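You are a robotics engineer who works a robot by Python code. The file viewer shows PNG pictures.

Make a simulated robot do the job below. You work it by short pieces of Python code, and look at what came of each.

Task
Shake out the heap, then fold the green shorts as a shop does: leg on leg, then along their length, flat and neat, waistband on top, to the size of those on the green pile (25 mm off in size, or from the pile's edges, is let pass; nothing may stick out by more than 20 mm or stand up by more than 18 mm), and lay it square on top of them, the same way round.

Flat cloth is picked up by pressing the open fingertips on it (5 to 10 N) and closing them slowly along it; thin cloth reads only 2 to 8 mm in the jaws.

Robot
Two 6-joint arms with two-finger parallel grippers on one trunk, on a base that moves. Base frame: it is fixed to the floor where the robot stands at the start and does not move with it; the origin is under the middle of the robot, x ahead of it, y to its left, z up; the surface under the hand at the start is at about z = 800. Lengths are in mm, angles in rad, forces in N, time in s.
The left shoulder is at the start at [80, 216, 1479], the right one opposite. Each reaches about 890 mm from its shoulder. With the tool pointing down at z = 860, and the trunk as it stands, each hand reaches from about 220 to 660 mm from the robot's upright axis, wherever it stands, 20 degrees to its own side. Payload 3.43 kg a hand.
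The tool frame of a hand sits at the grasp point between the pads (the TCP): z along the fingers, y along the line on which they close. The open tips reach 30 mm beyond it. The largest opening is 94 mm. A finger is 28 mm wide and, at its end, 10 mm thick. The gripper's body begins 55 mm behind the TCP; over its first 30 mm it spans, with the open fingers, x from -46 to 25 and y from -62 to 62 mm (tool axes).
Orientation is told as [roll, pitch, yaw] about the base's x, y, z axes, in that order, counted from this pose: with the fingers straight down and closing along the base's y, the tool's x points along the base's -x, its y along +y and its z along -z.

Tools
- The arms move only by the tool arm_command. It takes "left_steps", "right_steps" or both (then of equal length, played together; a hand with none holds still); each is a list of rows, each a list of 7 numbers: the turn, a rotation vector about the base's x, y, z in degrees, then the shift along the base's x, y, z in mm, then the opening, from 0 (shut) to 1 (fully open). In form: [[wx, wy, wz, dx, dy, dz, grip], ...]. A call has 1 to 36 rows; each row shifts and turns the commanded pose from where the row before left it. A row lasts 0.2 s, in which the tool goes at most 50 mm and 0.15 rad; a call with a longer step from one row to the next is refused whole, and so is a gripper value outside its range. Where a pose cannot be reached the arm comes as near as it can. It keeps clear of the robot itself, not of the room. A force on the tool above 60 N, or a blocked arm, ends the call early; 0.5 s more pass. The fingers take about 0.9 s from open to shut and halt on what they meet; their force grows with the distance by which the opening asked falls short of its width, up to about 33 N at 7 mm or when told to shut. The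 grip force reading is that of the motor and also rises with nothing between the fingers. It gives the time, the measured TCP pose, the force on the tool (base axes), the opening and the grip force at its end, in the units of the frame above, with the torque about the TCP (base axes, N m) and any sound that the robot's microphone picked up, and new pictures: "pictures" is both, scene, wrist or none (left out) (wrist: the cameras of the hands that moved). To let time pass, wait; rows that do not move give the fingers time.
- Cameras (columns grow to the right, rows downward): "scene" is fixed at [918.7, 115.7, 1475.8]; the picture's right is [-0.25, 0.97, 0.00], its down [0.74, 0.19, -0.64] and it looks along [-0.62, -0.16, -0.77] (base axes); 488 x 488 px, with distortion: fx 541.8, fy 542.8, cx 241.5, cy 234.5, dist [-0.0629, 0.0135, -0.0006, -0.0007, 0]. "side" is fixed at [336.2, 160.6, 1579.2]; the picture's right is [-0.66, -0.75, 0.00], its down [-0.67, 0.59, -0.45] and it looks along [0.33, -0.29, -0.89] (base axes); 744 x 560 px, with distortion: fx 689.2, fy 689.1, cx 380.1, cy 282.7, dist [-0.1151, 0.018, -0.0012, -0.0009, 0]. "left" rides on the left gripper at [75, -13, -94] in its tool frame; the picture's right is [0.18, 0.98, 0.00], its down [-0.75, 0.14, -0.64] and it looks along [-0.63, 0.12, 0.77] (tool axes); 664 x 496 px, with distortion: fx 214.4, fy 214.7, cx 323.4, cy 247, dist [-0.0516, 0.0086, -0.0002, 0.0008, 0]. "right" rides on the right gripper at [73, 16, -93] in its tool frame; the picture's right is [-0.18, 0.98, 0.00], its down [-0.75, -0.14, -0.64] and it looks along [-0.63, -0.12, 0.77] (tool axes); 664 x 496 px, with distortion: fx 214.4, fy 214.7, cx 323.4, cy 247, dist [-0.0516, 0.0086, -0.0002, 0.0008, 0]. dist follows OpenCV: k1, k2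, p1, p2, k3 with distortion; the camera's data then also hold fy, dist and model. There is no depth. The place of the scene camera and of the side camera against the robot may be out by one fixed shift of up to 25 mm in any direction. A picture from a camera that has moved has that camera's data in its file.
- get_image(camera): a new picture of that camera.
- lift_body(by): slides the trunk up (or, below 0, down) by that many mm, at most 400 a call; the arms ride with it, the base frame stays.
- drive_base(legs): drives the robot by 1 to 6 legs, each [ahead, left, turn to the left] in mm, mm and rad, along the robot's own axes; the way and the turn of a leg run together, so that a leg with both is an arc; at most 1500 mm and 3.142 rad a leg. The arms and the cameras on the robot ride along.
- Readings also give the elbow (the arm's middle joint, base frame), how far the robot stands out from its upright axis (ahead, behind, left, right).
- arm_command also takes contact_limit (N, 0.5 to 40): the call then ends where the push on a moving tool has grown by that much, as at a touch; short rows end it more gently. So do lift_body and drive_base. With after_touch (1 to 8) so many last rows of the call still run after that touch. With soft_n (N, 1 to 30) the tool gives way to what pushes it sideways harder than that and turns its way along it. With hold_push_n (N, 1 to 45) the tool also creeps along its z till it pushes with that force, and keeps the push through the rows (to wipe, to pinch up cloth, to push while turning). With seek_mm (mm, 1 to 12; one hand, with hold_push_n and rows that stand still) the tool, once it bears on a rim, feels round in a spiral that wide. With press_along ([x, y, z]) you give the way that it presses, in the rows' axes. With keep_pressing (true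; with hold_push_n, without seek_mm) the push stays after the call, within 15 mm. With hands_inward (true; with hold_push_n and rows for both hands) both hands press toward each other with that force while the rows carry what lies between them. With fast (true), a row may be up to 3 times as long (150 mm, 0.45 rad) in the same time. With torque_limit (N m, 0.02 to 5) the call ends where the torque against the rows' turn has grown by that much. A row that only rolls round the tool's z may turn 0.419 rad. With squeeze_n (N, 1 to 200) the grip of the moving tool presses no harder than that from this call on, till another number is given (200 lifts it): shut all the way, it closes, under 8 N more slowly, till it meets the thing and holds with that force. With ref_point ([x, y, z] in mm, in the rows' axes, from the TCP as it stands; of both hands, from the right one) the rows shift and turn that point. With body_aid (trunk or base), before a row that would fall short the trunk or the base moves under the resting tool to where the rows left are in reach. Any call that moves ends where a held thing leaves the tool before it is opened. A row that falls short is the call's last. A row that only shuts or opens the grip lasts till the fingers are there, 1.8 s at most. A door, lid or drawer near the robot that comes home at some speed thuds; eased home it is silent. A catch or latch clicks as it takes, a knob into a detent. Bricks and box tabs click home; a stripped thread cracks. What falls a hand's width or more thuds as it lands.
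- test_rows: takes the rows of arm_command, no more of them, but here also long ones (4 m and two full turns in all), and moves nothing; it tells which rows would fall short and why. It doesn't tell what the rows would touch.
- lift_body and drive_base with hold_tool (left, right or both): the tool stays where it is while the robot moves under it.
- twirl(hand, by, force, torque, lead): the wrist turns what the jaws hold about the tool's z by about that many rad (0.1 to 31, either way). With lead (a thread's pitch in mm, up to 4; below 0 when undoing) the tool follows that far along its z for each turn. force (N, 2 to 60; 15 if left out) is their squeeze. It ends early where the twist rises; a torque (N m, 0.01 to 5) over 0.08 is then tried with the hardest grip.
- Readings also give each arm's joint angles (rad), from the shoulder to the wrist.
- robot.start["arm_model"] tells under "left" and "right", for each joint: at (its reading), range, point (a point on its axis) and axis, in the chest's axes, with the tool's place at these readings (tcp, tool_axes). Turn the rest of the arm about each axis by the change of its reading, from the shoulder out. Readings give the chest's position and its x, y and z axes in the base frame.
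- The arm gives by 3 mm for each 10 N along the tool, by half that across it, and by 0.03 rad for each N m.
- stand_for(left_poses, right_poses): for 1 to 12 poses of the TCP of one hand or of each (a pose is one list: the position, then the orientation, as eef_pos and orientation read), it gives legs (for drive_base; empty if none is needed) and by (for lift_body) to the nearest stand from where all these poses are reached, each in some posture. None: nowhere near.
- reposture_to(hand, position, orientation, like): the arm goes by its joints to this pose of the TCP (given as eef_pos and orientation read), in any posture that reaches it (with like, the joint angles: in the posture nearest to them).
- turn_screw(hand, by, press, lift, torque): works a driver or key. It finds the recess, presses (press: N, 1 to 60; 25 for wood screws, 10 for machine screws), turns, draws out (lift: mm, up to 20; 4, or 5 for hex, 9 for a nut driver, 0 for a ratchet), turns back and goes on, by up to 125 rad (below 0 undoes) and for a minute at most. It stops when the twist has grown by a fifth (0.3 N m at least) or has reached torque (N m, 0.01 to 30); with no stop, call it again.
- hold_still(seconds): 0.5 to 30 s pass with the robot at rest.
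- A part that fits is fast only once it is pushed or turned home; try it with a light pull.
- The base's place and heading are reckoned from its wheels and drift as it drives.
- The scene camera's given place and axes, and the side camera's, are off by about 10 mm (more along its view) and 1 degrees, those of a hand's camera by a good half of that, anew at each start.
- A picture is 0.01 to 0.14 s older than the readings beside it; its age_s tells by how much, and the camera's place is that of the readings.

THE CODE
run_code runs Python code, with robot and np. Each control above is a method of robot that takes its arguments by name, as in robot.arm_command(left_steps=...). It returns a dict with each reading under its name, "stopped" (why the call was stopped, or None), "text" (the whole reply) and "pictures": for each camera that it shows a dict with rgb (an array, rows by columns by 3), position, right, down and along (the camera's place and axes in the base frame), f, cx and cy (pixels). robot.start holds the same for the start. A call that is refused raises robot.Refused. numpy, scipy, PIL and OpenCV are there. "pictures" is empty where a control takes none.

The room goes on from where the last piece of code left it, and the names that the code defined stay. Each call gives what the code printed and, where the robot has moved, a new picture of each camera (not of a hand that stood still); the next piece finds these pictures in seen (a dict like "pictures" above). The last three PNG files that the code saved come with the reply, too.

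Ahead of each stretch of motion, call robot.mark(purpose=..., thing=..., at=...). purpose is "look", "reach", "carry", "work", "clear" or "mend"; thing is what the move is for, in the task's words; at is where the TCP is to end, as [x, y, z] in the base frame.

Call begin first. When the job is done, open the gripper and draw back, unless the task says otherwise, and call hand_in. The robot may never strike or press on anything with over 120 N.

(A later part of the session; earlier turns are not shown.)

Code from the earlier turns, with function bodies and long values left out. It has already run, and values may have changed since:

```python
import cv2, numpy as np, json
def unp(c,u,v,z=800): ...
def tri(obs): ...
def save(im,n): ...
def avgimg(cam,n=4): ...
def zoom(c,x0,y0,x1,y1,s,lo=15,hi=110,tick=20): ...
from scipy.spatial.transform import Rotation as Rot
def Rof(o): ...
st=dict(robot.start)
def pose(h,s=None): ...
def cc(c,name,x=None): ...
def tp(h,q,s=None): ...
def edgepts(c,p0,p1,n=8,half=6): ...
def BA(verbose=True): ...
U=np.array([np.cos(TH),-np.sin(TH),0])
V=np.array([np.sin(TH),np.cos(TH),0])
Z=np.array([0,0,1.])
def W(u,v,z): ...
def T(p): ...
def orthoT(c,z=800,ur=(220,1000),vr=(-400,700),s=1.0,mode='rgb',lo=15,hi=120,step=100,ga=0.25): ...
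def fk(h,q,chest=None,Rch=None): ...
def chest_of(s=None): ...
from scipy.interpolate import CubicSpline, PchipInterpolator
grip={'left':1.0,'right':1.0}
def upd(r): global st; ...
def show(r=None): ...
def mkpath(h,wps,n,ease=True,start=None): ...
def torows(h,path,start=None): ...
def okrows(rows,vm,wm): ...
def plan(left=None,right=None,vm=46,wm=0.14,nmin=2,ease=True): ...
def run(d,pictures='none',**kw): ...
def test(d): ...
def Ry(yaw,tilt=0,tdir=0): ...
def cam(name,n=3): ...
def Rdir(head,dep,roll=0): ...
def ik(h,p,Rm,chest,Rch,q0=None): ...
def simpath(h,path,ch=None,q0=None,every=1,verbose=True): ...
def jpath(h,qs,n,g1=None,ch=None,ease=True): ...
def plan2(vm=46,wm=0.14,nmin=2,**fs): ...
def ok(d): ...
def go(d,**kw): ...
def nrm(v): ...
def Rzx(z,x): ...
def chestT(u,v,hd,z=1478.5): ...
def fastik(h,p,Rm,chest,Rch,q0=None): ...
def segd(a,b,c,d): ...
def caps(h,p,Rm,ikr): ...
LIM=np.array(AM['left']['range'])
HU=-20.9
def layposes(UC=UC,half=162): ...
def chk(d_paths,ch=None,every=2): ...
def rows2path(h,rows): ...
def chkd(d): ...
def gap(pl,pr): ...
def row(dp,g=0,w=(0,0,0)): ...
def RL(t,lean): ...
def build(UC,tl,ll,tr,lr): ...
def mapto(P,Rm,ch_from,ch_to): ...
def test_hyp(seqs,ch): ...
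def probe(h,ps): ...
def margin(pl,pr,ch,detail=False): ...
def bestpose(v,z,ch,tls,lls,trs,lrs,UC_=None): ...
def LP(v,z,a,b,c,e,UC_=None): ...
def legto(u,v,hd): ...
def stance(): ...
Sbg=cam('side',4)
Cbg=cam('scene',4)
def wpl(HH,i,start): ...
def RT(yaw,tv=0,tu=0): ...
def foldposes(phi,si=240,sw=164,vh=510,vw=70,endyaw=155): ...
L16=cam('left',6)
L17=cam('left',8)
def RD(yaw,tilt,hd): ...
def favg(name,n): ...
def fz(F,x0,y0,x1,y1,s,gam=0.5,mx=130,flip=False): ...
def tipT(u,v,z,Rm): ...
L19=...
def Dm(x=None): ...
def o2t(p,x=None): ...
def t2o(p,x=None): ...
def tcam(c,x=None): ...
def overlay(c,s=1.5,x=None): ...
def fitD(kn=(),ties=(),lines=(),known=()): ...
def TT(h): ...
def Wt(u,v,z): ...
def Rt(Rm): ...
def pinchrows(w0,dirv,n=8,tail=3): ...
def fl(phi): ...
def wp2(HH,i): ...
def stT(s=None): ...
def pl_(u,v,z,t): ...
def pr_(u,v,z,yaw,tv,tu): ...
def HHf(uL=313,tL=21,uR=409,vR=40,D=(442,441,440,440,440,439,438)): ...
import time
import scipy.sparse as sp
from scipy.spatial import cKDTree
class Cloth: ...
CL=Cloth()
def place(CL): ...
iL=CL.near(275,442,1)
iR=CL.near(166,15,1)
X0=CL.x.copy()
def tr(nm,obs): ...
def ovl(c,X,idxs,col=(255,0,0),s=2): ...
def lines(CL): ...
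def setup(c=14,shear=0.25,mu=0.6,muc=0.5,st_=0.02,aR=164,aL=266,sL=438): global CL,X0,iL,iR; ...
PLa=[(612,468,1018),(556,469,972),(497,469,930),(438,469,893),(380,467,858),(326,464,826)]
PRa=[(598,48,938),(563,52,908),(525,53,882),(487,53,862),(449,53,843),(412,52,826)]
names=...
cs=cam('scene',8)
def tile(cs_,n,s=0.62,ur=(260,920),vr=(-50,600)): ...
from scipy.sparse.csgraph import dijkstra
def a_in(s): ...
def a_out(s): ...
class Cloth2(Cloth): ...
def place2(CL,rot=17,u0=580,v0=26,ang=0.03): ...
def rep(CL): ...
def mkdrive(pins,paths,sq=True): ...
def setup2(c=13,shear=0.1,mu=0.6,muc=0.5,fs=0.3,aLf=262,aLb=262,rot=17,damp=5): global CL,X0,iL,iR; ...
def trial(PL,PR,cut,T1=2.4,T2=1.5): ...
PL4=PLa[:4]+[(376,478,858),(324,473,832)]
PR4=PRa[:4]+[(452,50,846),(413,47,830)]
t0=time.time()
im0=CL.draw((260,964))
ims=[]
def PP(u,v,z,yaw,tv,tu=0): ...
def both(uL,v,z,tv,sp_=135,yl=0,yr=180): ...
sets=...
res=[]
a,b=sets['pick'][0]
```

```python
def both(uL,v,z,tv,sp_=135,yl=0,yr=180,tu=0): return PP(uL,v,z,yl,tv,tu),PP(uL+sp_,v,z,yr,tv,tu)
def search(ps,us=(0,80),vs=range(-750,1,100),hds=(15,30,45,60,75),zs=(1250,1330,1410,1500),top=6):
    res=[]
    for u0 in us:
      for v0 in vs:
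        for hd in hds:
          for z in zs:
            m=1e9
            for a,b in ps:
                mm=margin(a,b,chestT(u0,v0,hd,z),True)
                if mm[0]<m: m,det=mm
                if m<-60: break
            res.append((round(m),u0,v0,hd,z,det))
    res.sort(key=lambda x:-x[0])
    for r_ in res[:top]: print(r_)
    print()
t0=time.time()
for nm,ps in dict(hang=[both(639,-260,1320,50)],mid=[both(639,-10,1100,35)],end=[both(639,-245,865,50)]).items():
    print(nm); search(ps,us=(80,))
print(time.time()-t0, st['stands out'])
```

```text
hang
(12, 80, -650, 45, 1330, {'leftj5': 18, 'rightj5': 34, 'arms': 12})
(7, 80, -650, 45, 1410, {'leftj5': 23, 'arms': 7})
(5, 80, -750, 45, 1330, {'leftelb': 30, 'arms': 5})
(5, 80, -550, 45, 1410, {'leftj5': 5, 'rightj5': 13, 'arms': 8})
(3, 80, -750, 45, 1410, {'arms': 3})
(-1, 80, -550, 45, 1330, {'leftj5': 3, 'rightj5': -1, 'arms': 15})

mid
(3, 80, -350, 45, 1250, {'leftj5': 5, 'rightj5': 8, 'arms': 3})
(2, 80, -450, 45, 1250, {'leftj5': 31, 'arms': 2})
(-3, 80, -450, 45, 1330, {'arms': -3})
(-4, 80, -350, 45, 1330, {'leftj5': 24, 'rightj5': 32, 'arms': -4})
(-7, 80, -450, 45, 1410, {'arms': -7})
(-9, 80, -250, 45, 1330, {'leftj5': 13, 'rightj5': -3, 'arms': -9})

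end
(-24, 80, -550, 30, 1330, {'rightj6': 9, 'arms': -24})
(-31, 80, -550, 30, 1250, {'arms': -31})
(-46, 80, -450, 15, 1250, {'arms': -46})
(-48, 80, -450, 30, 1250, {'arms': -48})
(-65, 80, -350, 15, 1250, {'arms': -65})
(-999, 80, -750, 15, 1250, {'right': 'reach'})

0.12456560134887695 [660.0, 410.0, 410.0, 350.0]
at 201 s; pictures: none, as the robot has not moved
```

```python
def RH(yaw,tv,tu):
    # lean in the cloth's plane first (tu), then roll about the waistband (tv)
    return Rt(Rot.from_rotvec(U*np.radians(tv)).as_matrix()@Rot.from_rotvec(-V*np.radians(tu)).as_matrix()@Ry(HU+yaw))
def PH(u,v,z,yaw,tv,tu): Rm=RH(yaw,tv,tu); return Wt(u,v,z)-30*Rm[:,2],Rm
def both(uL,v,z,tv,tuL,tuR,yl=0,yr=180,sp_=135): return PH(uL,v,z,yl,tv,tuL),PH(uL+sp_,v,z,yr,tv,tuR)
import itertools
def stage_best(ch,uL,v,z,tvs,tuL,tuR,yl,yr):
    return max(((margin(*both(uL,v,z,tv,tuL,tuR,yl,yr),ch),tv) for tv in tvs))
t0=time.time(); res=[]
for tuL,tuR in((15,0),(25,0),(25,10),(35,15),(10,-10)):
  for yl,yr in((0,180),(0,0),(180,180)):
    for v0 in(-300,-400,-500,-600):
      for hd in(15,25,35,45):
        for z in(1300,1400,1500):
            ch=chestT(80,v0,hd,z); o=[]
            for a in((639,-245,865,(40,55)),(639,-10,1100,(10,25,40)),(639,-240,1315,(35,50,65))):
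                o.append(stage_best(ch,*a,tuL,tuR,yl,yr))
                if o[-1][0]<-20: break
            res.append((round(min(x[0] for x in o)),tuL,tuR,yl,yr,v0,hd,z,[(round(a),b) for a,b in o]))
res.sort(key=lambda x:-x[0]); print(time.time()-t0)
seen_=set()
for r_ in res:
    if r_[1:5] in seen_: continue
    seen_.add(r_[1:5]); print(r_)
print(); [print(r_) for r_ in res[:8]]
```

```text
1.7222096920013428
(34, 35, 15, 0, 180, -500, 35, 1400, [(34, 40), (68, 40), (63, 65)])
(25, 25, 0, 0, 0, -500, 45, 1400, [(25, 40), (32, 40), (32, 65)])
(23, 35, 15, 180, 180, -500, 45, 1400, [(23, 40), (23, 40), (23, 65)])
(21, 25, 0, 0, 180, -500, 45, 1400, [(21, 40), (69, 40), (47, 65)])
(21, 25, 0, 180, 180, -500, 45, 1400, [(21, 40), (41, 40), (41, 65)])
(19, 35, 15, 0, 0, -400, 15, 1400, [(19, 40), (19, 40), (19, 65)])
(6, 25, 10, 0, 180, -500, 35, 1300, [(6, 40), (52, 40), (38, 65)])
(6, 25, 10, 0, 0, -500, 35, 1300, [(6, 40), (10, 40), (10, 65)])
(5, 25, 10, 180, 180, -500, 45, 1400, [(5, 40), (12, 25), (12, 65)])
(-12, 15, 0, 0, 180, -500, 45, 1300, [(-12, 40), (43, 40), (32, 65)])
(-12, 15, 0, 0, 0, -500, 45, 1300, [(-12, 40), (11, 40), (11, 65)])
(-12, 15, 0, 180, 180, -500, 45, 1300, [(-12, 40), (15, 40), (15, 65)])
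(-23, 10, -10, 0, 180, -300, 15, 1300, [(-23, 55)])
(-23, 10, -10, 0, 0, -300, 15, 1300, [(-23, 55)])
(-23, 10, -10, 180, 180, -300, 15, 1300, [(-23, 55)])

(34, 35, 15, 0, 180, -500, 35, 1400, [(34, 40), (68, 40), (63, 65)])
(26, 35, 15, 0, 180, -500, 35, 1300, [(26, 40), (72, 40), (54, 65)])
(26, 35, 15, 0, 180, -500, 45, 1400, [(26, 40), (72, 25), (49, 65)])
(25, 25, 0, 0, 0, -500, 45, 1400, [(25, 40), (32, 40), (32, 65)])
(23, 35, 15, 180, 180, -500, 45, 1400, [(23, 40), (23, 40), (23, 65)])
(21, 25, 0, 0, 180, -500, 45, 1400, [(21, 40), (69, 40), (47, 65)])
(21, 25, 0, 180, 180, -500, 45, 1400, [(21, 40), (41, 40), (41, 65)])
(19, 35, 15, 0, 180, -500, 45, 1300, [(19, 40), (69, 40), (41, 65)])
at 201 s; pictures: none, as the robot has not moved
```

```python
ks=[k for k,n,s in names if s==(496,664,3)]
ims=[]
for k in ks:
    im=cv2.resize(((globals()[k]['rgb']/255.)**0.6*255).astype(np.uint8),(266,198),interpolation=cv2.INTER_AREA); cv2.putText(im,k,(4,16),0,0.6,(255,0,0),2); ims.append(im)
while len(ims)%6: ims.append(ims[0]*0)
rows_=[np.hstack(ims[i:i+6]) for i in range(0,len(ims),6)]
save(np.vstack(rows_[:4]),'a.png'); save(np.vstack(rows_[4:]),'b.png'); print(robot.start['text'][:1500])
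```

```text
clock: 0.0
left_eef_pos: [448.9, 227.7, 1012.4]
left_orientation: [0.0, 0.0, -0.002]
left_force: [0.0, 0.0, 0.0]
left_ft_torque: [0.0, 0.0, 0.0]
left_gripper_width: 93.9
left_grasp_force: 0.1
left_joint angles: [0.031, 0.075, 0.0, 1.922, -0.002, -1.997, -0.033]
left_elbow: [144.0, 218.0, 1120.0]
right_eef_pos: [596.6, -188.6, 1034.3]
right_orientation: [0.0, 0.0, 0.0]
right_force: [0.0, 0.0, 0.0]
right_ft_torque: [0.0, 0.0, 0.0]
right_gripper_width: 93.9
right_grasp_force: 0.0
right_joint angles: [-0.052, 0.49, 0.0, 1.395, 0.0, -1.885, 0.052]
right_elbow: [283.0, -205.0, 1176.0]
trunk travel left (down, up): [-810.0, 30.0]
robot x, y, heading: [0.4, 3.7, 0.003]
stands out: [640.0, 330.0, 300.0, 300.0]
chest position: [0.4, -0.0, 1478.4]
chest axes: [[1.0, 0.0, -0.0002], [0.0, 1.0, 0.0], [0.0002, 0.0, 1.0]]
at 201 s; pictures: a.png, b.png
```

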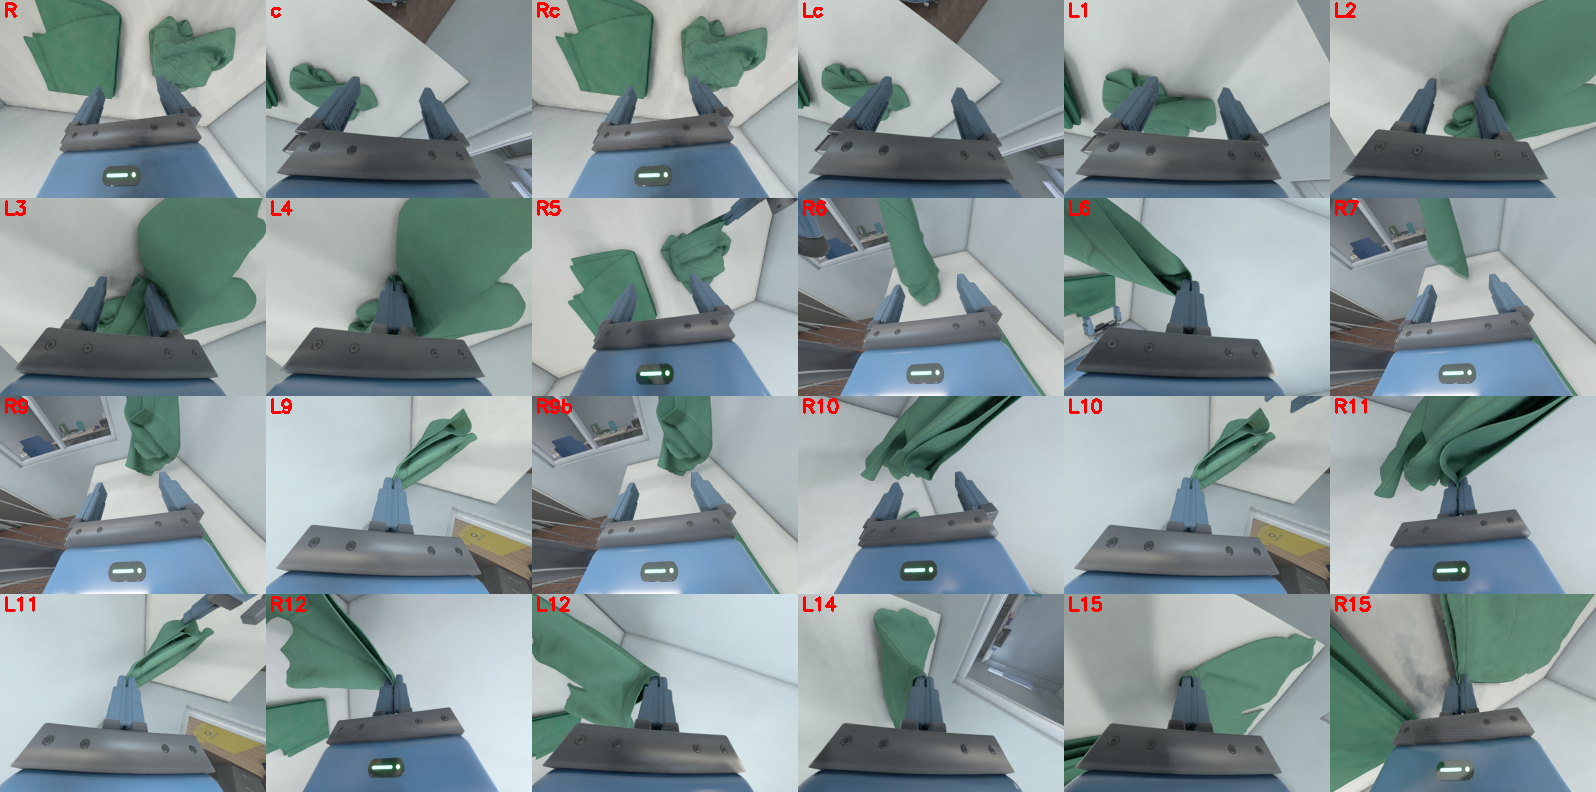

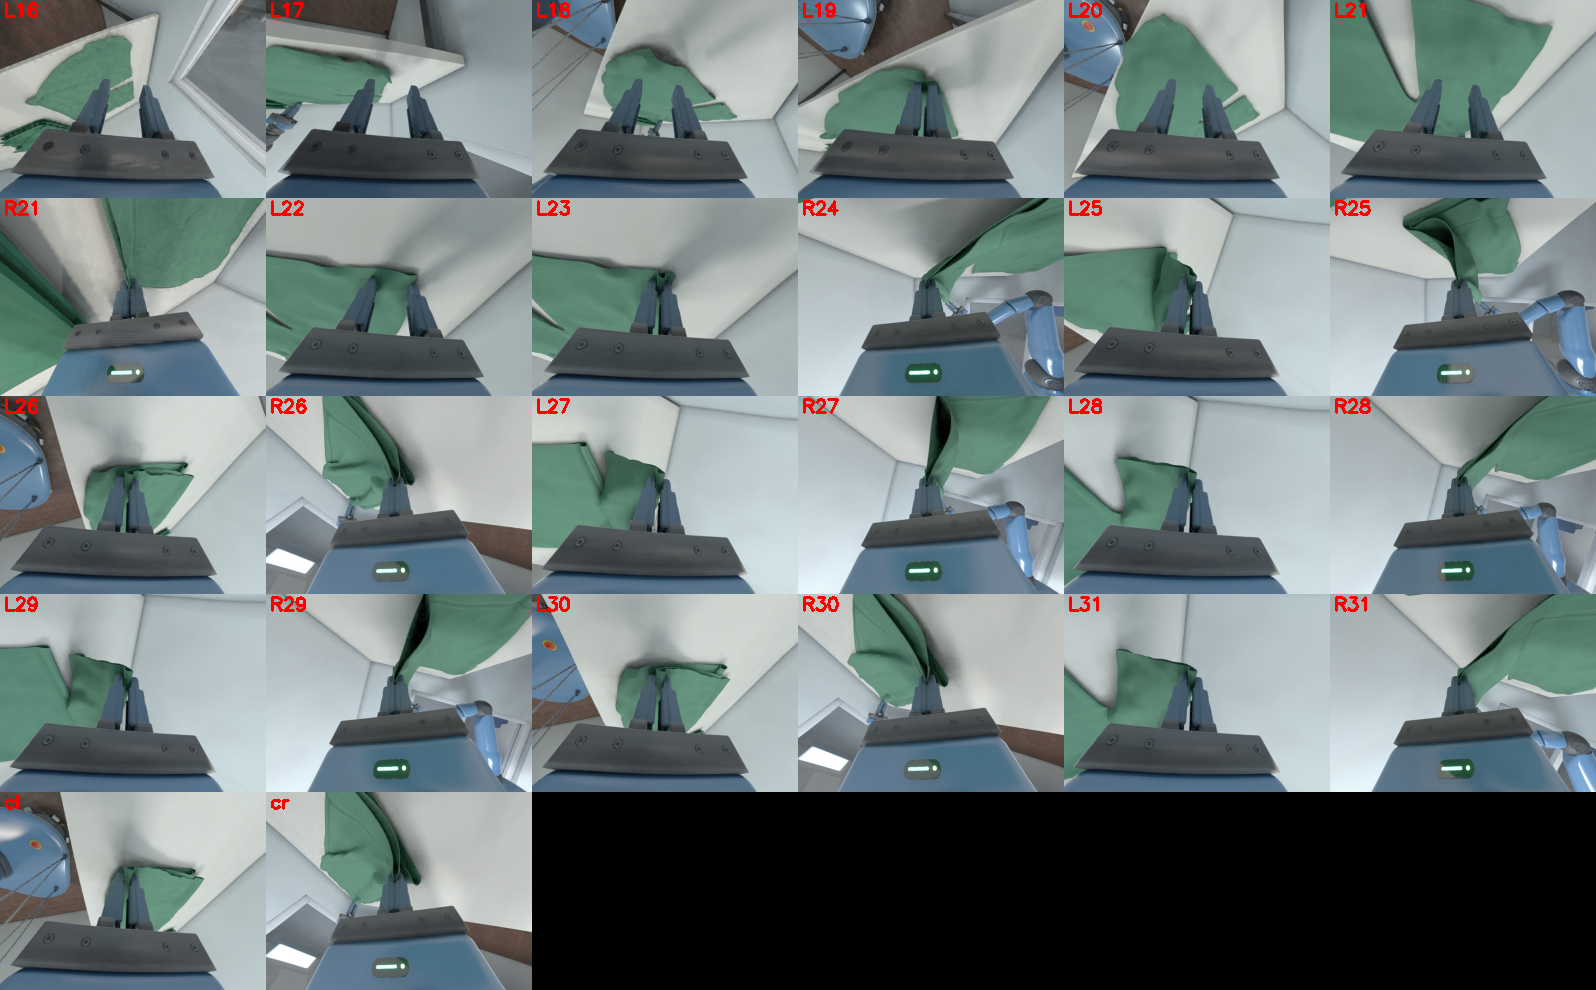

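```python
def br(c,g=0.5,s=1.5): return cv2.resize(((c['rgb']/255.)**g*255).astype(np.uint8),None,fx=s,fy=s,interpolation=cv2.INTER_CUBIC)
print(T(L17['position']),T(L16['position']),T(L19['position']))
save(np.hstack([br(L17,s=1.2),br(L16,s=1.2)]),'a.png'); save(np.hstack([br(Cbg,s=1.2),br(Sbg,s=1.2)[:586]]),'b.png')
```

```text
[152.2  476.85 888.64] [ 122.75  345.2  1132.57] [231.46 544.87 900.48]
at 201 s; pictures: a.png, b.png
```

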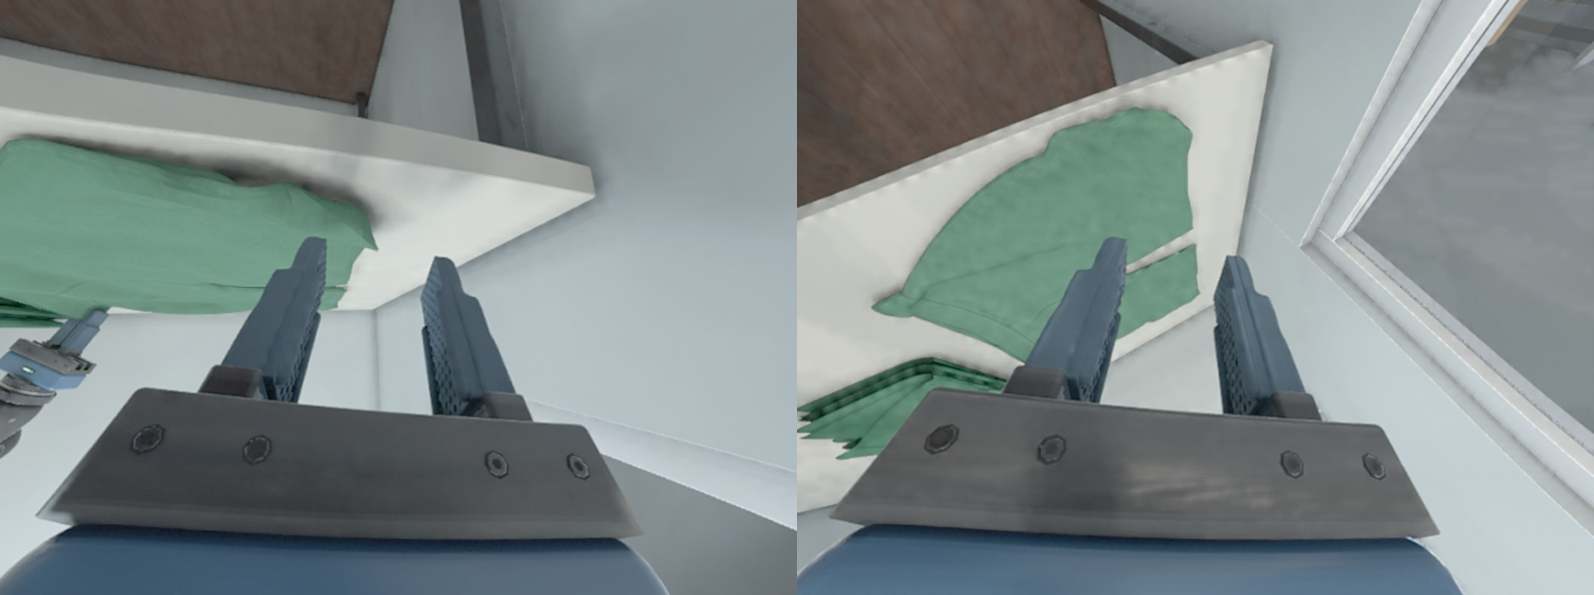

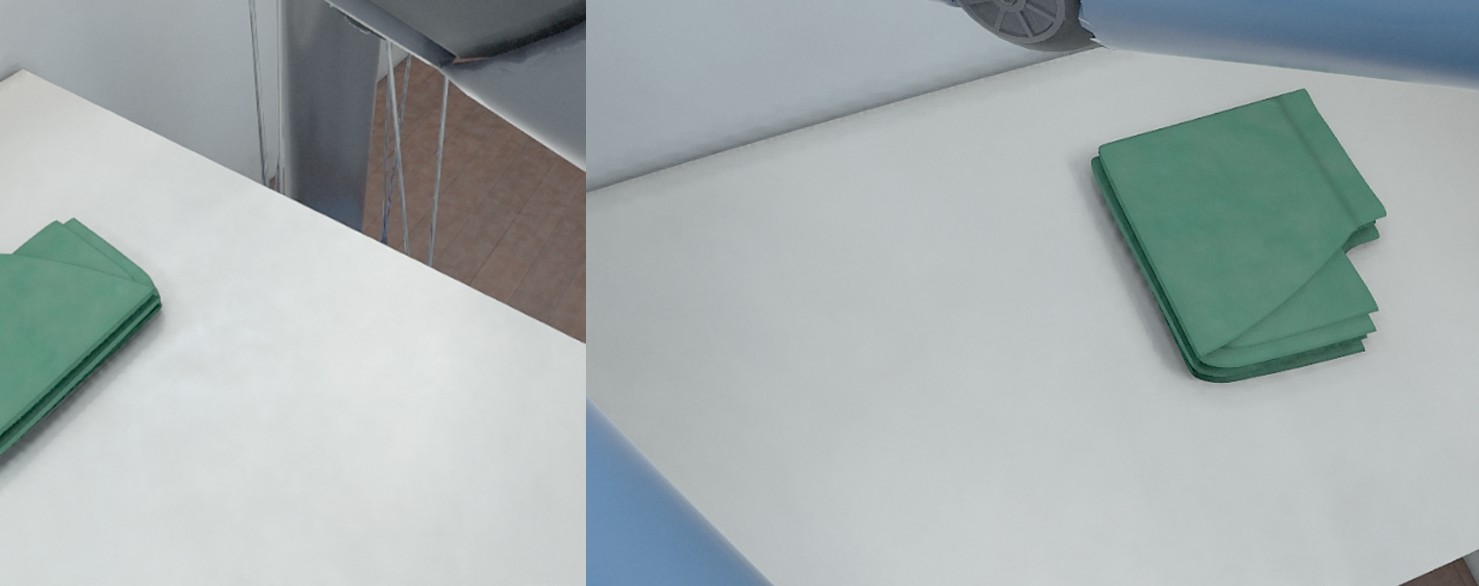

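```python
for p in[(222,152),(300,84),(372,20)]: print('wall foot',T(unp(cs,*p,0)).round())
print('corner',T(unp(cs,20,58,800)).round(), T(unp(cs,0,67,800)).round())
print('left leg',T(tri([(L17,400,60),(L16,290,33)])[0]).round(), 'rear foot',T(unp(L17,302,78,0)).round(),'front foot',T(unp(L16,240,0,0)).round())
for p in[(338,212),(400,200),(460,215),(487,240)]: print('base rim',(T(unp(cs,*p,250))-T(st['chest position'])).round())
save(zoom(cs,0,0,488,250,3,20,200),'a.png')
```

```text
wall foot [-443. -597.   -0.]
wall foot [-1011.  -582.     0.]
wall foot [-1713.  -572.     0.]
corner [ 261. -586.  800.] [ 308. -596.  800.]
left leg [214. 504. 809.] rear foot [945. 645.   0.] front foot [341. 648.   0.]
base rim [  -93.  -226. -1064.]
base rim [ -245.   -95. -1064.]
base rim [ -293.    78. -1064.]
base rim [ -246.   179. -1064.]
at 201 s; pictures: a.png
```

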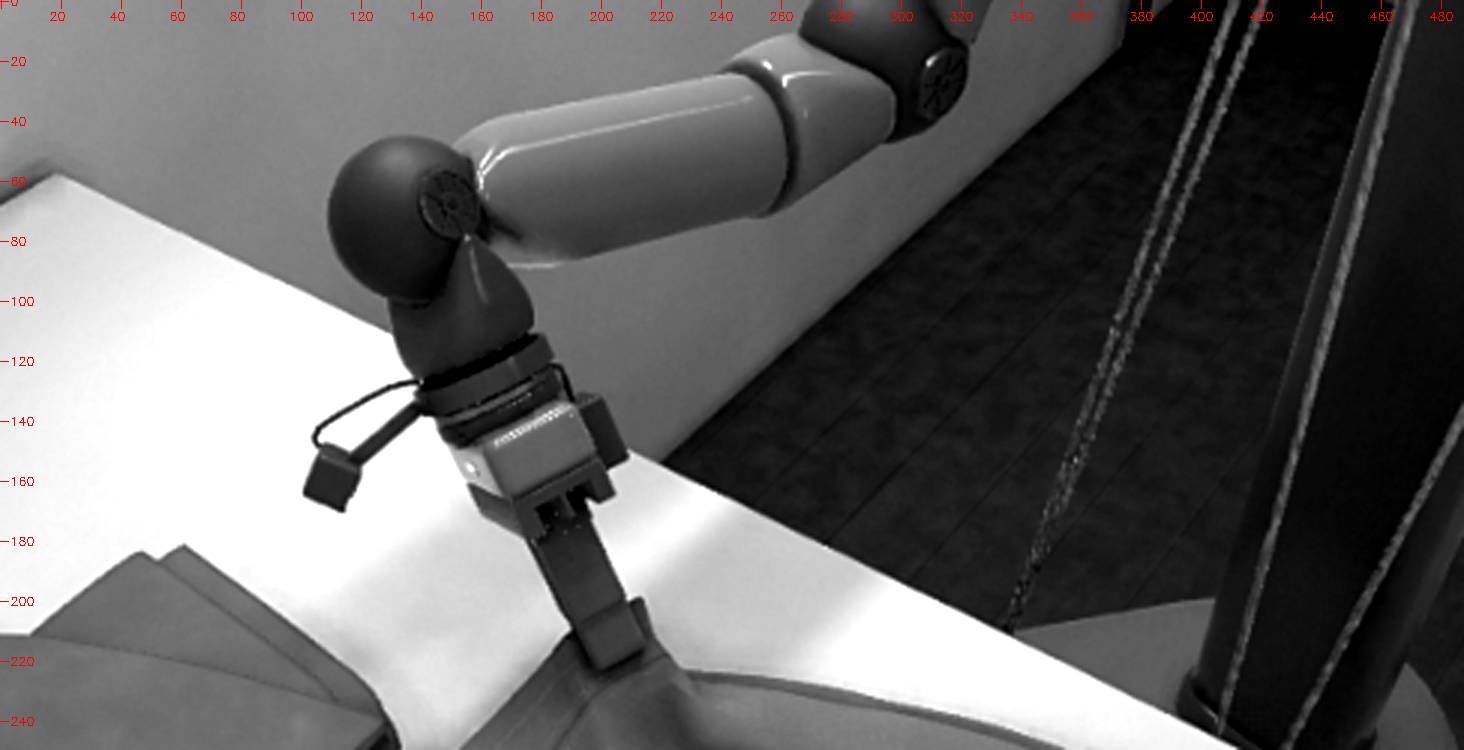

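```python
def margin2(pl,pr,ch,detail=False):
    m=margin(pl,pr,ch,True)
    if m[0]==-999: return m if detail else -999
    dd=dict(m[1])
    for h,pp in(('left',pl),('right',pr)):
        if pp is None: continue
        r=fastik(h,pp[0],pp[1],*ch); C=caps(h,pp[0],pp[1],r)
        dd[h+'rwall']=round(min((x@V)+590-rad for a,b,rad in C[:5] for x in(a,b))); dd[h+'fwall']=round(min(973-(x@U)-rad for a,b,rad in C[:5] for x in(a,b)))
    mm=min(dd.values()); return (mm,{k:v for k,v in dd.items() if v<mm+30}) if detail else mm
def both(uN,v,z,tv,tuN,tuF,yN=0,yF=180,sp_=145): return PH(uN+sp_,v,z,yF,tv,tuF),PH(uN,v,z,yN,tv,tuN)
def stage_best(ch,uN,v,z,tvs,tuN,tuF,yN,yF):
    return max(((margin2(*both(uN,v,z,tv,tuN,tuF,yN,yF),ch),tv) for tv in tvs))
t0=time.time(); res=[]
for tuN,tuF in((0,0),(10,0),(15,0),(20,5),(25,10),(10,-10)):
  for yN,yF in((0,180),(0,0),(180,180)):
    for v0 in(-200,-100,0,100,200):
      for hd in(0,-10,-20,-30,-40,-50):
        for z in(1250,1330,1410):
            ch=chestT(80,v0,hd,z); o=[]
            for a in((632,-245,860,(0,8,15)),(632,-10,1100,(10,0,-15,-30)),(632,-220,1315,(-35,-50,-65))):
                o.append(stage_best(ch,*a,tuN,tuF,yN,yF))
                if o[-1][0]<-30: break
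            res.append((round(min(x[0] for x in o)),tuN,tuF,yN,yF,v0,hd,z,[(round(a),b) for a,b in o]))
res.sort(key=lambda x:-x[0]); print(time.time()-t0)
seen_=set()
for r_ in res:
    if r_[1:5] in seen_: continue
    seen_.add(r_[1:5]); print(r_)
```

```text
6.543298721313477
(-16, 25, 10, 0, 180, 100, -50, 1410, [(35, 0), (-16, -30), (54, -65)])
(-16, 25, 10, 0, 0, 100, -50, 1410, [(19, 0), (-16, -30), (19, -65)])
(-16, 25, 10, 180, 180, 100, -50, 1410, [(23, 0), (-16, -30), (23, -65)])
(-31, 0, 0, 0, 180, -200, -10, 1250, [(-31, 15)])
(-31, 0, 0, 0, 0, -200, -10, 1250, [(-31, 15)])
(-31, 0, 0, 180, 180, -200, -10, 1250, [(-31, 15)])
(-32, 20, 5, 0, 180, -200, -30, 1250, [(-32, 15)])
(-32, 20, 5, 0, 0, -200, -30, 1250, [(-32, 15)])
(-32, 20, 5, 180, 180, -200, -30, 1250, [(-32, 15)])
(-33, 10, 0, 0, 180, -200, -30, 1250, [(-33, 15)])
(-33, 10, 0, 0, 0, -200, -30, 1250, [(-33, 15)])
(-33, 10, 0, 180, 180, -200, -30, 1250, [(-33, 15)])
(-34, 10, -10, 0, 180, -200, -50, 1330, [(-34, 15)])
(-34, 10, -10, 0, 0, -200, -50, 1330, [(-34, 15)])
(-34, 10, -10, 180, 180, -200, -50, 1330, [(-34, 15)])
(-40, 15, 0, 0, 180, 0, -40, 1410, [(15, 0), (-40, -30)])
(-40, 15, 0, 0, 0, 0, -40, 1410, [(15, 0), (-40, -30)])
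(-40, 15, 0, 180, 180, 0, -40, 1410, [(-26, 0), (-40, -30)])
at 201 s; pictures: none, as the robot has not moved
```

```python
for tuN,tuF in((15,0),(20,10),(25,10),(30,20)):
  res=[]
  for u0 in(80,):
    for v0 in(0,60,120,180,240):
      for hd in(-30,-40,-50,-60):
        for z in(1330,1410,1500):
            ch=chestT(u0,v0,hd,z); o=[]
            for a in((632,-245,860,(-10,0,8)),(632,-120,980,(0,-15,-30)),(632,-10,1100,(-15,-30,-45,-60)),(632,-220,1315,(-50,-65,-80))):
                o.append(stage_best(ch,*a,tuN,tuF,0,180))
                if o[-1][0]<-30: break
            res.append((round(min(x[0] for x in o)),tuN,tuF,u0,v0,hd,z,[(round(a),b) for a,b in o]))
  res.sort(key=lambda x:-x[0])
  for r_ in res[:3]: print(r_)
  r_=res[0]; ch=chestT(*r_[3:7])
  for a,(m,tv) in zip(((632,-245,860),(632,-120,980),(632,-10,1100),(632,-220,1315)),r_[7]): print('   ',margin2(*both(*a,tv,tuN,tuF),ch,True))
```

```text
(-20, 15, 0, 80, 60, -40, 1330, [(30, -10), (-2, -30), (-20, -60), (50, -80)])
(-21, 15, 0, 80, 120, -50, 1330, [(37, -10), (6, -30), (-21, -45), (54, -80)])
(-23, 15, 0, 80, 0, -30, 1330, [(21, -10), (-11, -15), (-23, -45), (36, -80)])
    (30, {'arms': 30})
    (-2, {'leftj5': 18, 'arms': -2})
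    (-20, {'leftj5': 9, 'arms': -20})
    (50, {'rightj5': 57, 'rightcol0': 73, 'arms': 50})
(12, 20, 10, 80, 180, -50, 1330, [(42, -10), (14, -15), (12, -45), (57, -65)])
(5, 20, 10, 80, 120, -40, 1330, [(36, -10), (6, -15), (5, -45), (54, -80)])
(-5, 20, 10, 80, 60, -30, 1330, [(29, -10), (-3, -15), (-5, -45), (48, -80)])
    (42, {'leftelb': 63, 'arms': 42})
    (14, {'leftj5': 27, 'arms': 14})
    (12, {'leftj5': 12, 'rightcol0': 21, 'arms': 12})
    (57, {'leftj5': 69, 'rightj5': 69, 'arms': 57})
(12, 25, 10, 80, 180, -50, 1330, [(59, -10), (23, -30), (12, -45), (73, -80)])
(10, 25, 10, 80, 120, -40, 1330, [(52, -10), (15, -30), (10, -45), (69, -80)])
(2, 25, 10, 80, 60, -30, 1330, [(43, -10), (5, -15), (2, -45), (63, -80)])
    (59, {'leftelb': 63, 'arms': 59})
    (23, {'rightcol0': 47, 'arms': 23})
    (12, {'leftj5': 12, 'rightcol0': 12, 'arms': 12})
    (73, {'rightcol0': 83, 'arms': 73})
(4, 30, 20, 80, 120, -40, 1330, [(45, 0), (8, -30), (4, -45), (55, -80)])
(4, 30, 20, 80, 180, -50, 1330, [(44, -10), (15, -30), (4, -45), (58, -80)])
(-3, 30, 20, 80, 60, -30, 1330, [(37, 0), (1, -30), (-3, -45), (51, -80)])
    (45, {'leftelb': 65, 'arms': 45})
    (8, {'rightcol0': 33, 'arms': 8})
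    (4, {'leftj5': 31, 'rightcol0': 8, 'arms': 4})
    (55, {'rightcol0': 79, 'arms': 55})
at 201 s; pictures: none, as the robot has not moved
```

```python
HH=[(pl_(324,522,828,19),pr_(413,90,828,153,33,8))]
print(margin2(*HH[0],chest_of(),True))
d=plan(left=wp2(HH,0),right=wp2(HH,1),vm=12,wm=0.10)
robot.mark(purpose='work',thing='green shorts: slide clear of the pile',at=[float(x) for x in HH[-1][0][0]])
r=go(d)
cd=cam('side',4); cs=cam('scene',4); cl=tcam(cam('left',3)); cr=tcam(cam('right',3))
save(orthoT(cd,812,(260,700),(-100,600),1.5,'enh'),'a.png'); save(orthoT(cs,812,(260,700),(-100,600),1.5,'enh'),'b.png')
```

```text
(6, {'leftwall': 28, 'leftcol0': 6})
6 rows: every row is in reach
left W [481.7 386.8 856.3] T [312.  533.2 856.3] o [ 0.33 -0.   -1.93] F [-0.9, -2.0, -0.5] w 9.9 gf 29.4 q [ 0.54 -0.22  0.    2.21  0.12 -1.68 -1.89]
right W [412.3 -65.8 852.8] T [408.6  85.6 852.8] o [-0.58 -0.13  2.38] F [8.2, -1.9, -0.8] w 3.1 gf 33.1 q [-0.09  0.33  0.    1.48  0.6  -1.71 -2.69]
base [-26.4, 273.0, -0.551] chest [-24.6, 272.6, 1314.4] t 202.8
at 203 s; pictures: scene, right, left, side, a.png, b.png
```

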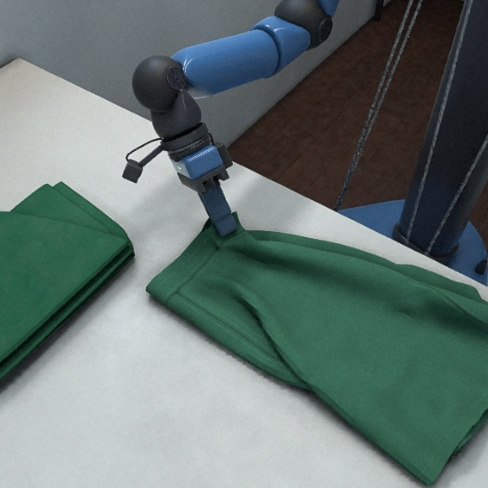

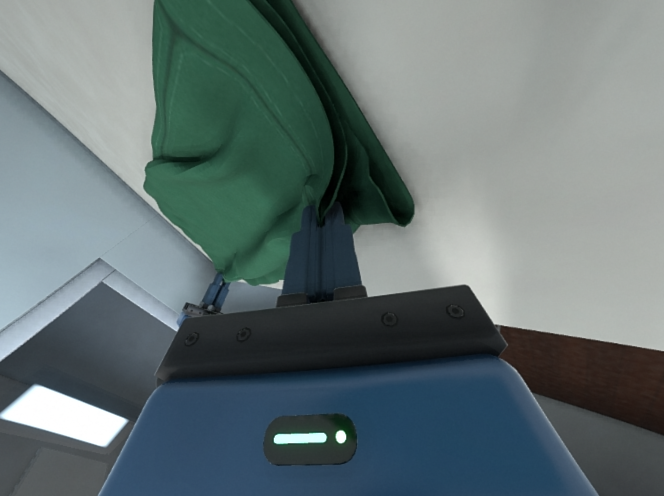

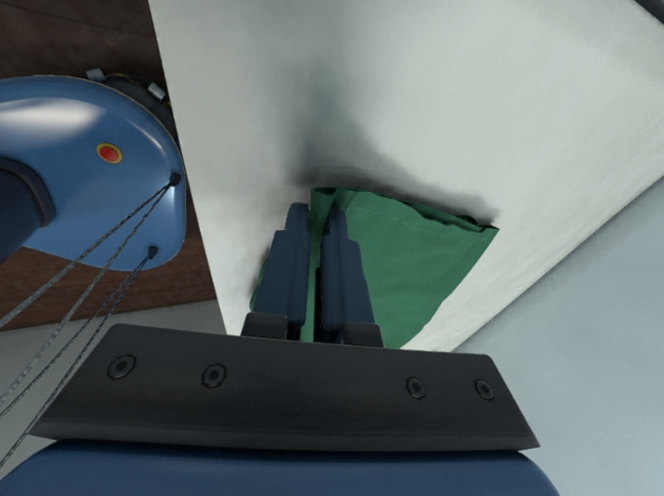

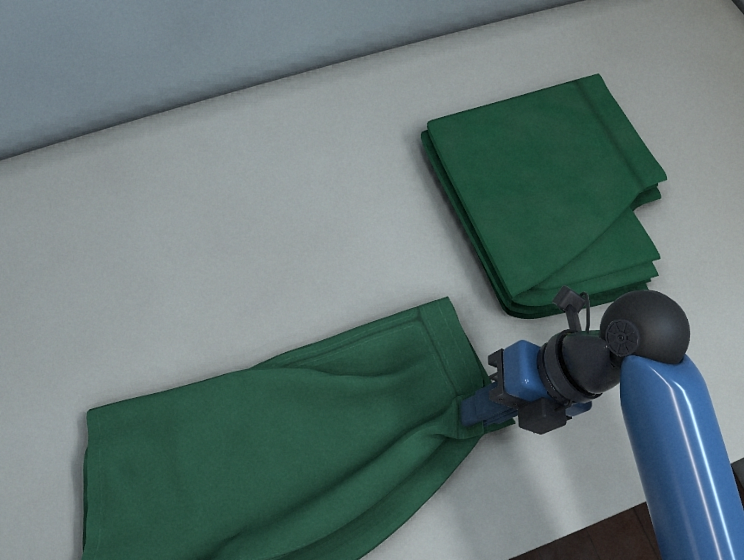

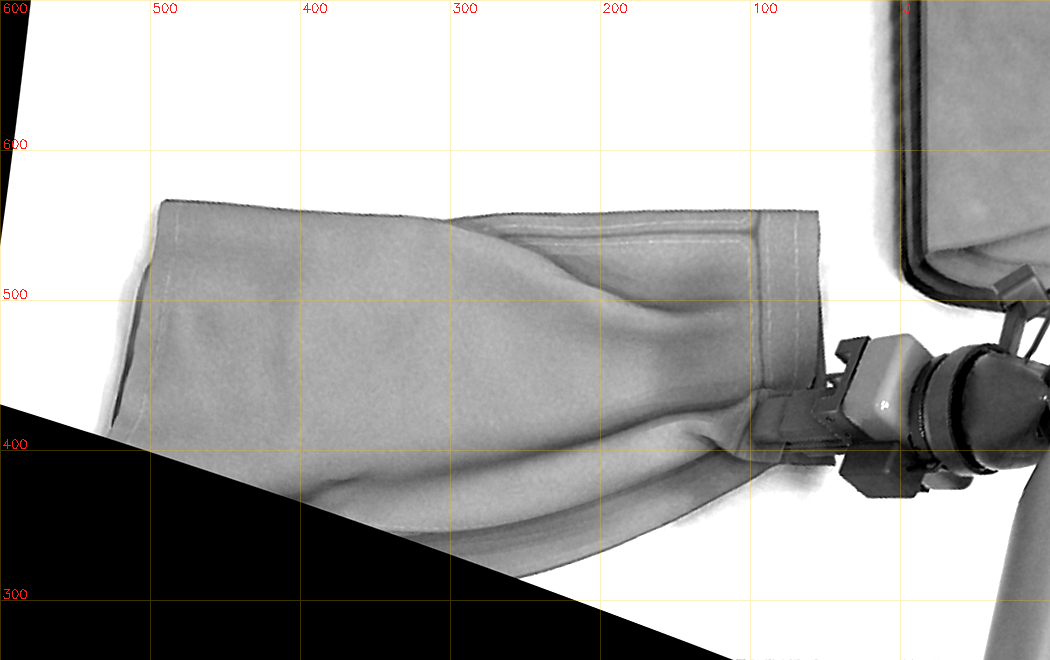

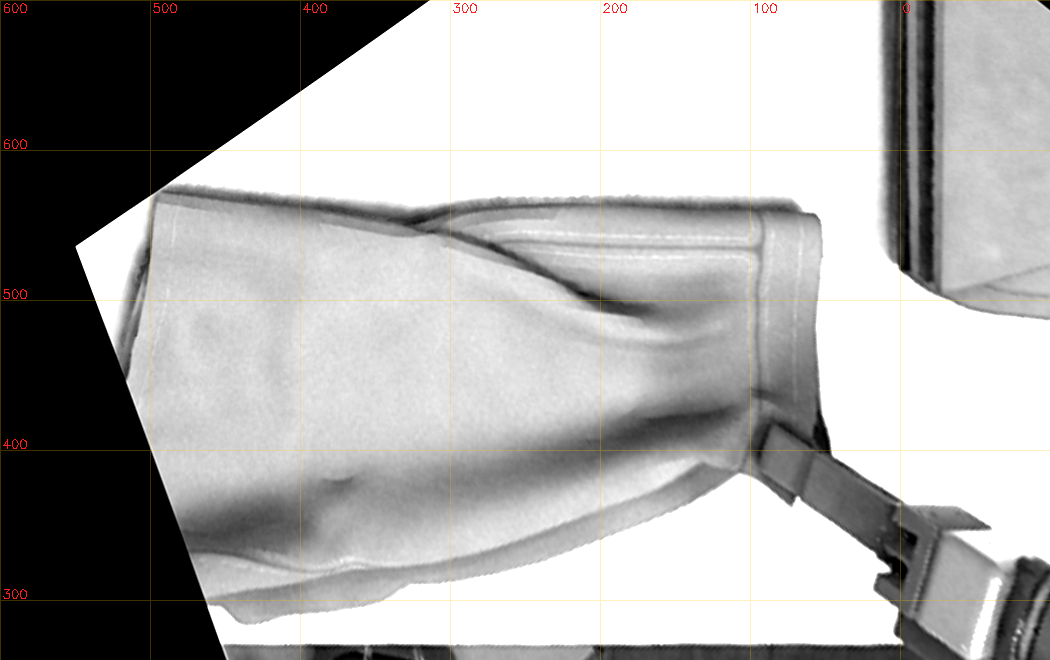

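```python
for tuN,tuF in((20,10),(20,5),(15,0)):
  res=[]
  for u0 in(-180,-120,-60,0,60):
    for v0 in(150,215,280):
      for hd in(-10,-20,-30,-40,-50):
        for z in(1314,1400,1490):
            ch=chestT(u0,v0,hd,z); o=[]
            for a in((402,62,803,(7,)),(402,62,880,(7,0)),(420,150,1050,(0,-15,-30,-45)),(440,100,1300,(-50,-65,-80))):
                o.append(stage_best(ch,*a,tuN,tuF,0,180))
                if o[-1][0]<-30: break
            res.append((round(min(x[0] for x in o[:2])),tuN,tuF,u0,v0,hd,z,[(round(a),b) for a,b in o]))
  res.sort(key=lambda x:-x[0])
  for r_ in res[:5]: print(r_)
  print()
print(margin2(*both(402,62,803,7,20,10),chest_of(),True))
```

```text
(37, 20, 10, 0, 280, -20, 1400, [(37, 7), (37, 7), (-18, -45), (7, -80)])
(37, 20, 10, 60, 280, -20, 1400, [(37, 7), (37, 7), (-37, -45)])
(36, 20, 10, 60, 215, -10, 1490, [(36, 7), (36, 7), (1, 0), (-25, -80)])
(34, 20, 10, 0, 280, -30, 1400, [(34, 7), (34, 7), (-16, -30), (-6, -65)])
(34, 20, 10, 0, 280, -30, 1490, [(36, 7), (34, 7), (5, 0), (-13, -65)])

(43, 20, 5, -60, 280, -30, 1400, [(44, 7), (43, 7), (4, -30), (18, -80)])
(37, 20, 5, 0, 215, -10, 1400, [(37, 7), (37, 7), (-38, 0)])
(37, 20, 5, 0, 280, -20, 1400, [(37, 7), (37, 7), (-18, -45), (7, -80)])
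(37, 20, 5, 60, 280, -20, 1400, [(37, 7), (37, 7), (-37, -45)])
(36, 20, 5, -60, 280, -20, 1314, [(47, 7), (36, 7), (-24, -45), (29, -80)])

(39, 15, 0, -60, 280, -30, 1400, [(39, 7), (42, 7), (-4, -45), (20, -80)])
(38, 15, 0, 0, 280, -20, 1400, [(38, 7), (39, 7), (-31, -45)])
(37, 15, 0, 0, 215, -10, 1400, [(37, 7), (37, 7), (-47, 0)])
(36, 15, 0, 60, 280, -20, 1400, [(37, 7), (36, 0), (-50, -45)])
(35, 15, 0, -60, 280, -40, 1400, [(45, 7), (35, 7), (-12, -30), (3, -65)])

(-999, {'left': 'reach'})
at 203 s; pictures: none, as the robot has not moved
```

```python
for hd in(-20,-25,-30):
  for u0 in(-100,-60):
    ch=chestT(u0,280,hd,1314.4); print(u0,hd,[margin2(*both(402,62,z,7,20,5),ch,True) for z in(803,890)])
chP=chestT(-80,280,-25,1314.4); cur=chest_of()
pre=both(402,45,895,7,20,5); preC=[mapto(p,Rm,chP,cur) for p,Rm in pre]
print([T(p).round() for p,_ in preC], margin2(*preC,cur,True))
```

```text
-100 -20 [(-999, {'left': 'reach'}), (34, {'leftj5': 56, 'rightj5': 42, 'arms': 34})]
-60 -20 [(47, {'righttab': 54, 'rightcol0': 47, 'arms': 49}), (31, {'leftj5': 31, 'rightj5': 34, 'righttab': 60, 'rightcol0': 57, 'arms': 35})]
-100 -25 [(45, {'righttab': 69, 'rightcol0': 60, 'arms': 45}), (30, {'leftj5': 39, 'rightj5': 47, 'arms': 30})]
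-60 -25 [(45, {'leftj5': 70, 'righttab': 58, 'rightcol0': 47, 'arms': 45}), (19, {'leftj5': 19, 'rightj5': 38, 'arms': 32})]
-100 -30 [(39, {'rightcol0': 58, 'arms': 39}), (26, {'leftj5': 26, 'rightj5': 52, 'arms': 26})]
-60 -30 [(41, {'leftj5': 58, 'righttab': 63, 'rightcol0': 45, 'arms': 41}), (9, {'leftj5': 9, 'arms': 29})]
[array([540., 181., 925.]), array([392., 143., 923.])] (33, {'leftj5': 33, 'rightj5': 39, 'arms': 35})
at 203 s; pictures: none, as the robot has not moved
```

```python
def seg(segs):
    """segs: list of dict(left=wps,right=wps,vm,wm,n,ease); chained from the present poses"""
    out={'left':[],'right':[]}; startp={h:pose(h) for h in out}; g0=dict(grip)
    try:
        for s in segs:
            for n in range(s.get('n',2),120):
                ps={h:mkpath(h,s.get(h) or [(1,None,None,None)],n,s.get('ease',True),startp[h]) for h in out}
                rs={h:torows(h,ps[h],startp[h]) for h in out}
                if all(okrows(r,s.get('vm',46),s.get('wm',0.14)) for r in rs.values()): break
            for h in out: out[h]+=rs[h]; startp[h]=ps[h][-1][:2]; grip[h]=ps[h][-1][2]
    finally: grip.update(g0)
    return out
def chk2(d,ch=None):
    P={h:rows2path(h,r) for h,r in d.items()}; ch=ch or chest_of(); worst=(1e9,)
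    for i in range(len(next(iter(d.values())))):
        m=margin2(P['left'][i][:2] if 'left' in P else pose('left'),P['right'][i][:2] if 'right' in P else pose('right'),ch,True)
        if m[0]<worst[0]: worst=(m[0],i,m[1])
    print('worst',worst)
L1_=pl_(324,512,826,19); R1_=pr_(411,77,827,153,33,8)
L2_=(L1_[0]-60*L1_[1][:,2]+10*Z+8*U,Rt(RT(-92,0,14))); R2_=(R1_[0]-55*R1_[1][:,2]-8*V,R1_[1])
Rmid=(0.5*(R2_[0]+preC[1][0])+15*Z,Rt(RT(85,12,14)))
d=seg([dict(left=[(1,*L1_,0)],right=[(1,*R1_,0)],n=2),
       dict(left=[(1,*L1_,0.38)],right=[(1,*R1_,0.25)],n=3,ease=False),
       dict(left=[(0.18,*L2_,0.38),(1,*preC[0],0.66)],right=[(0.18,*R2_,0.25),(0.6,*Rmid,0.5),(1,*preC[1],0.66)],wm=0.148)])
chk2(d)
robot.mark(purpose='clear',thing='green shorts',at=[float(x) for x in preC[1][0]])
r=go(d)
cd=cam('side',4); cs=cam('scene',4)
save(orthoT(cd,812,(260,700),(-100,600),1.5,'enh'),'a.png'); save(orthoT(cs,812,(260,700),(-100,600),1.5,'enh'),'b.png')
```

```text
worst (-29, 20, {'leftj5': -29})
33 rows: left hand would fall short: row 13, 15, 17, 19, 21, 23 (row 13: joint 5 at its end (1 is at the shoulder); short by 2.0 mm and 0.052 rad; another posture of the arm reaches the last pose; with body_aid the robot looks for a place from which the rows are in reach)
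NOT RUN
at 203 s; pictures: scene, side, a.png, b.png
```

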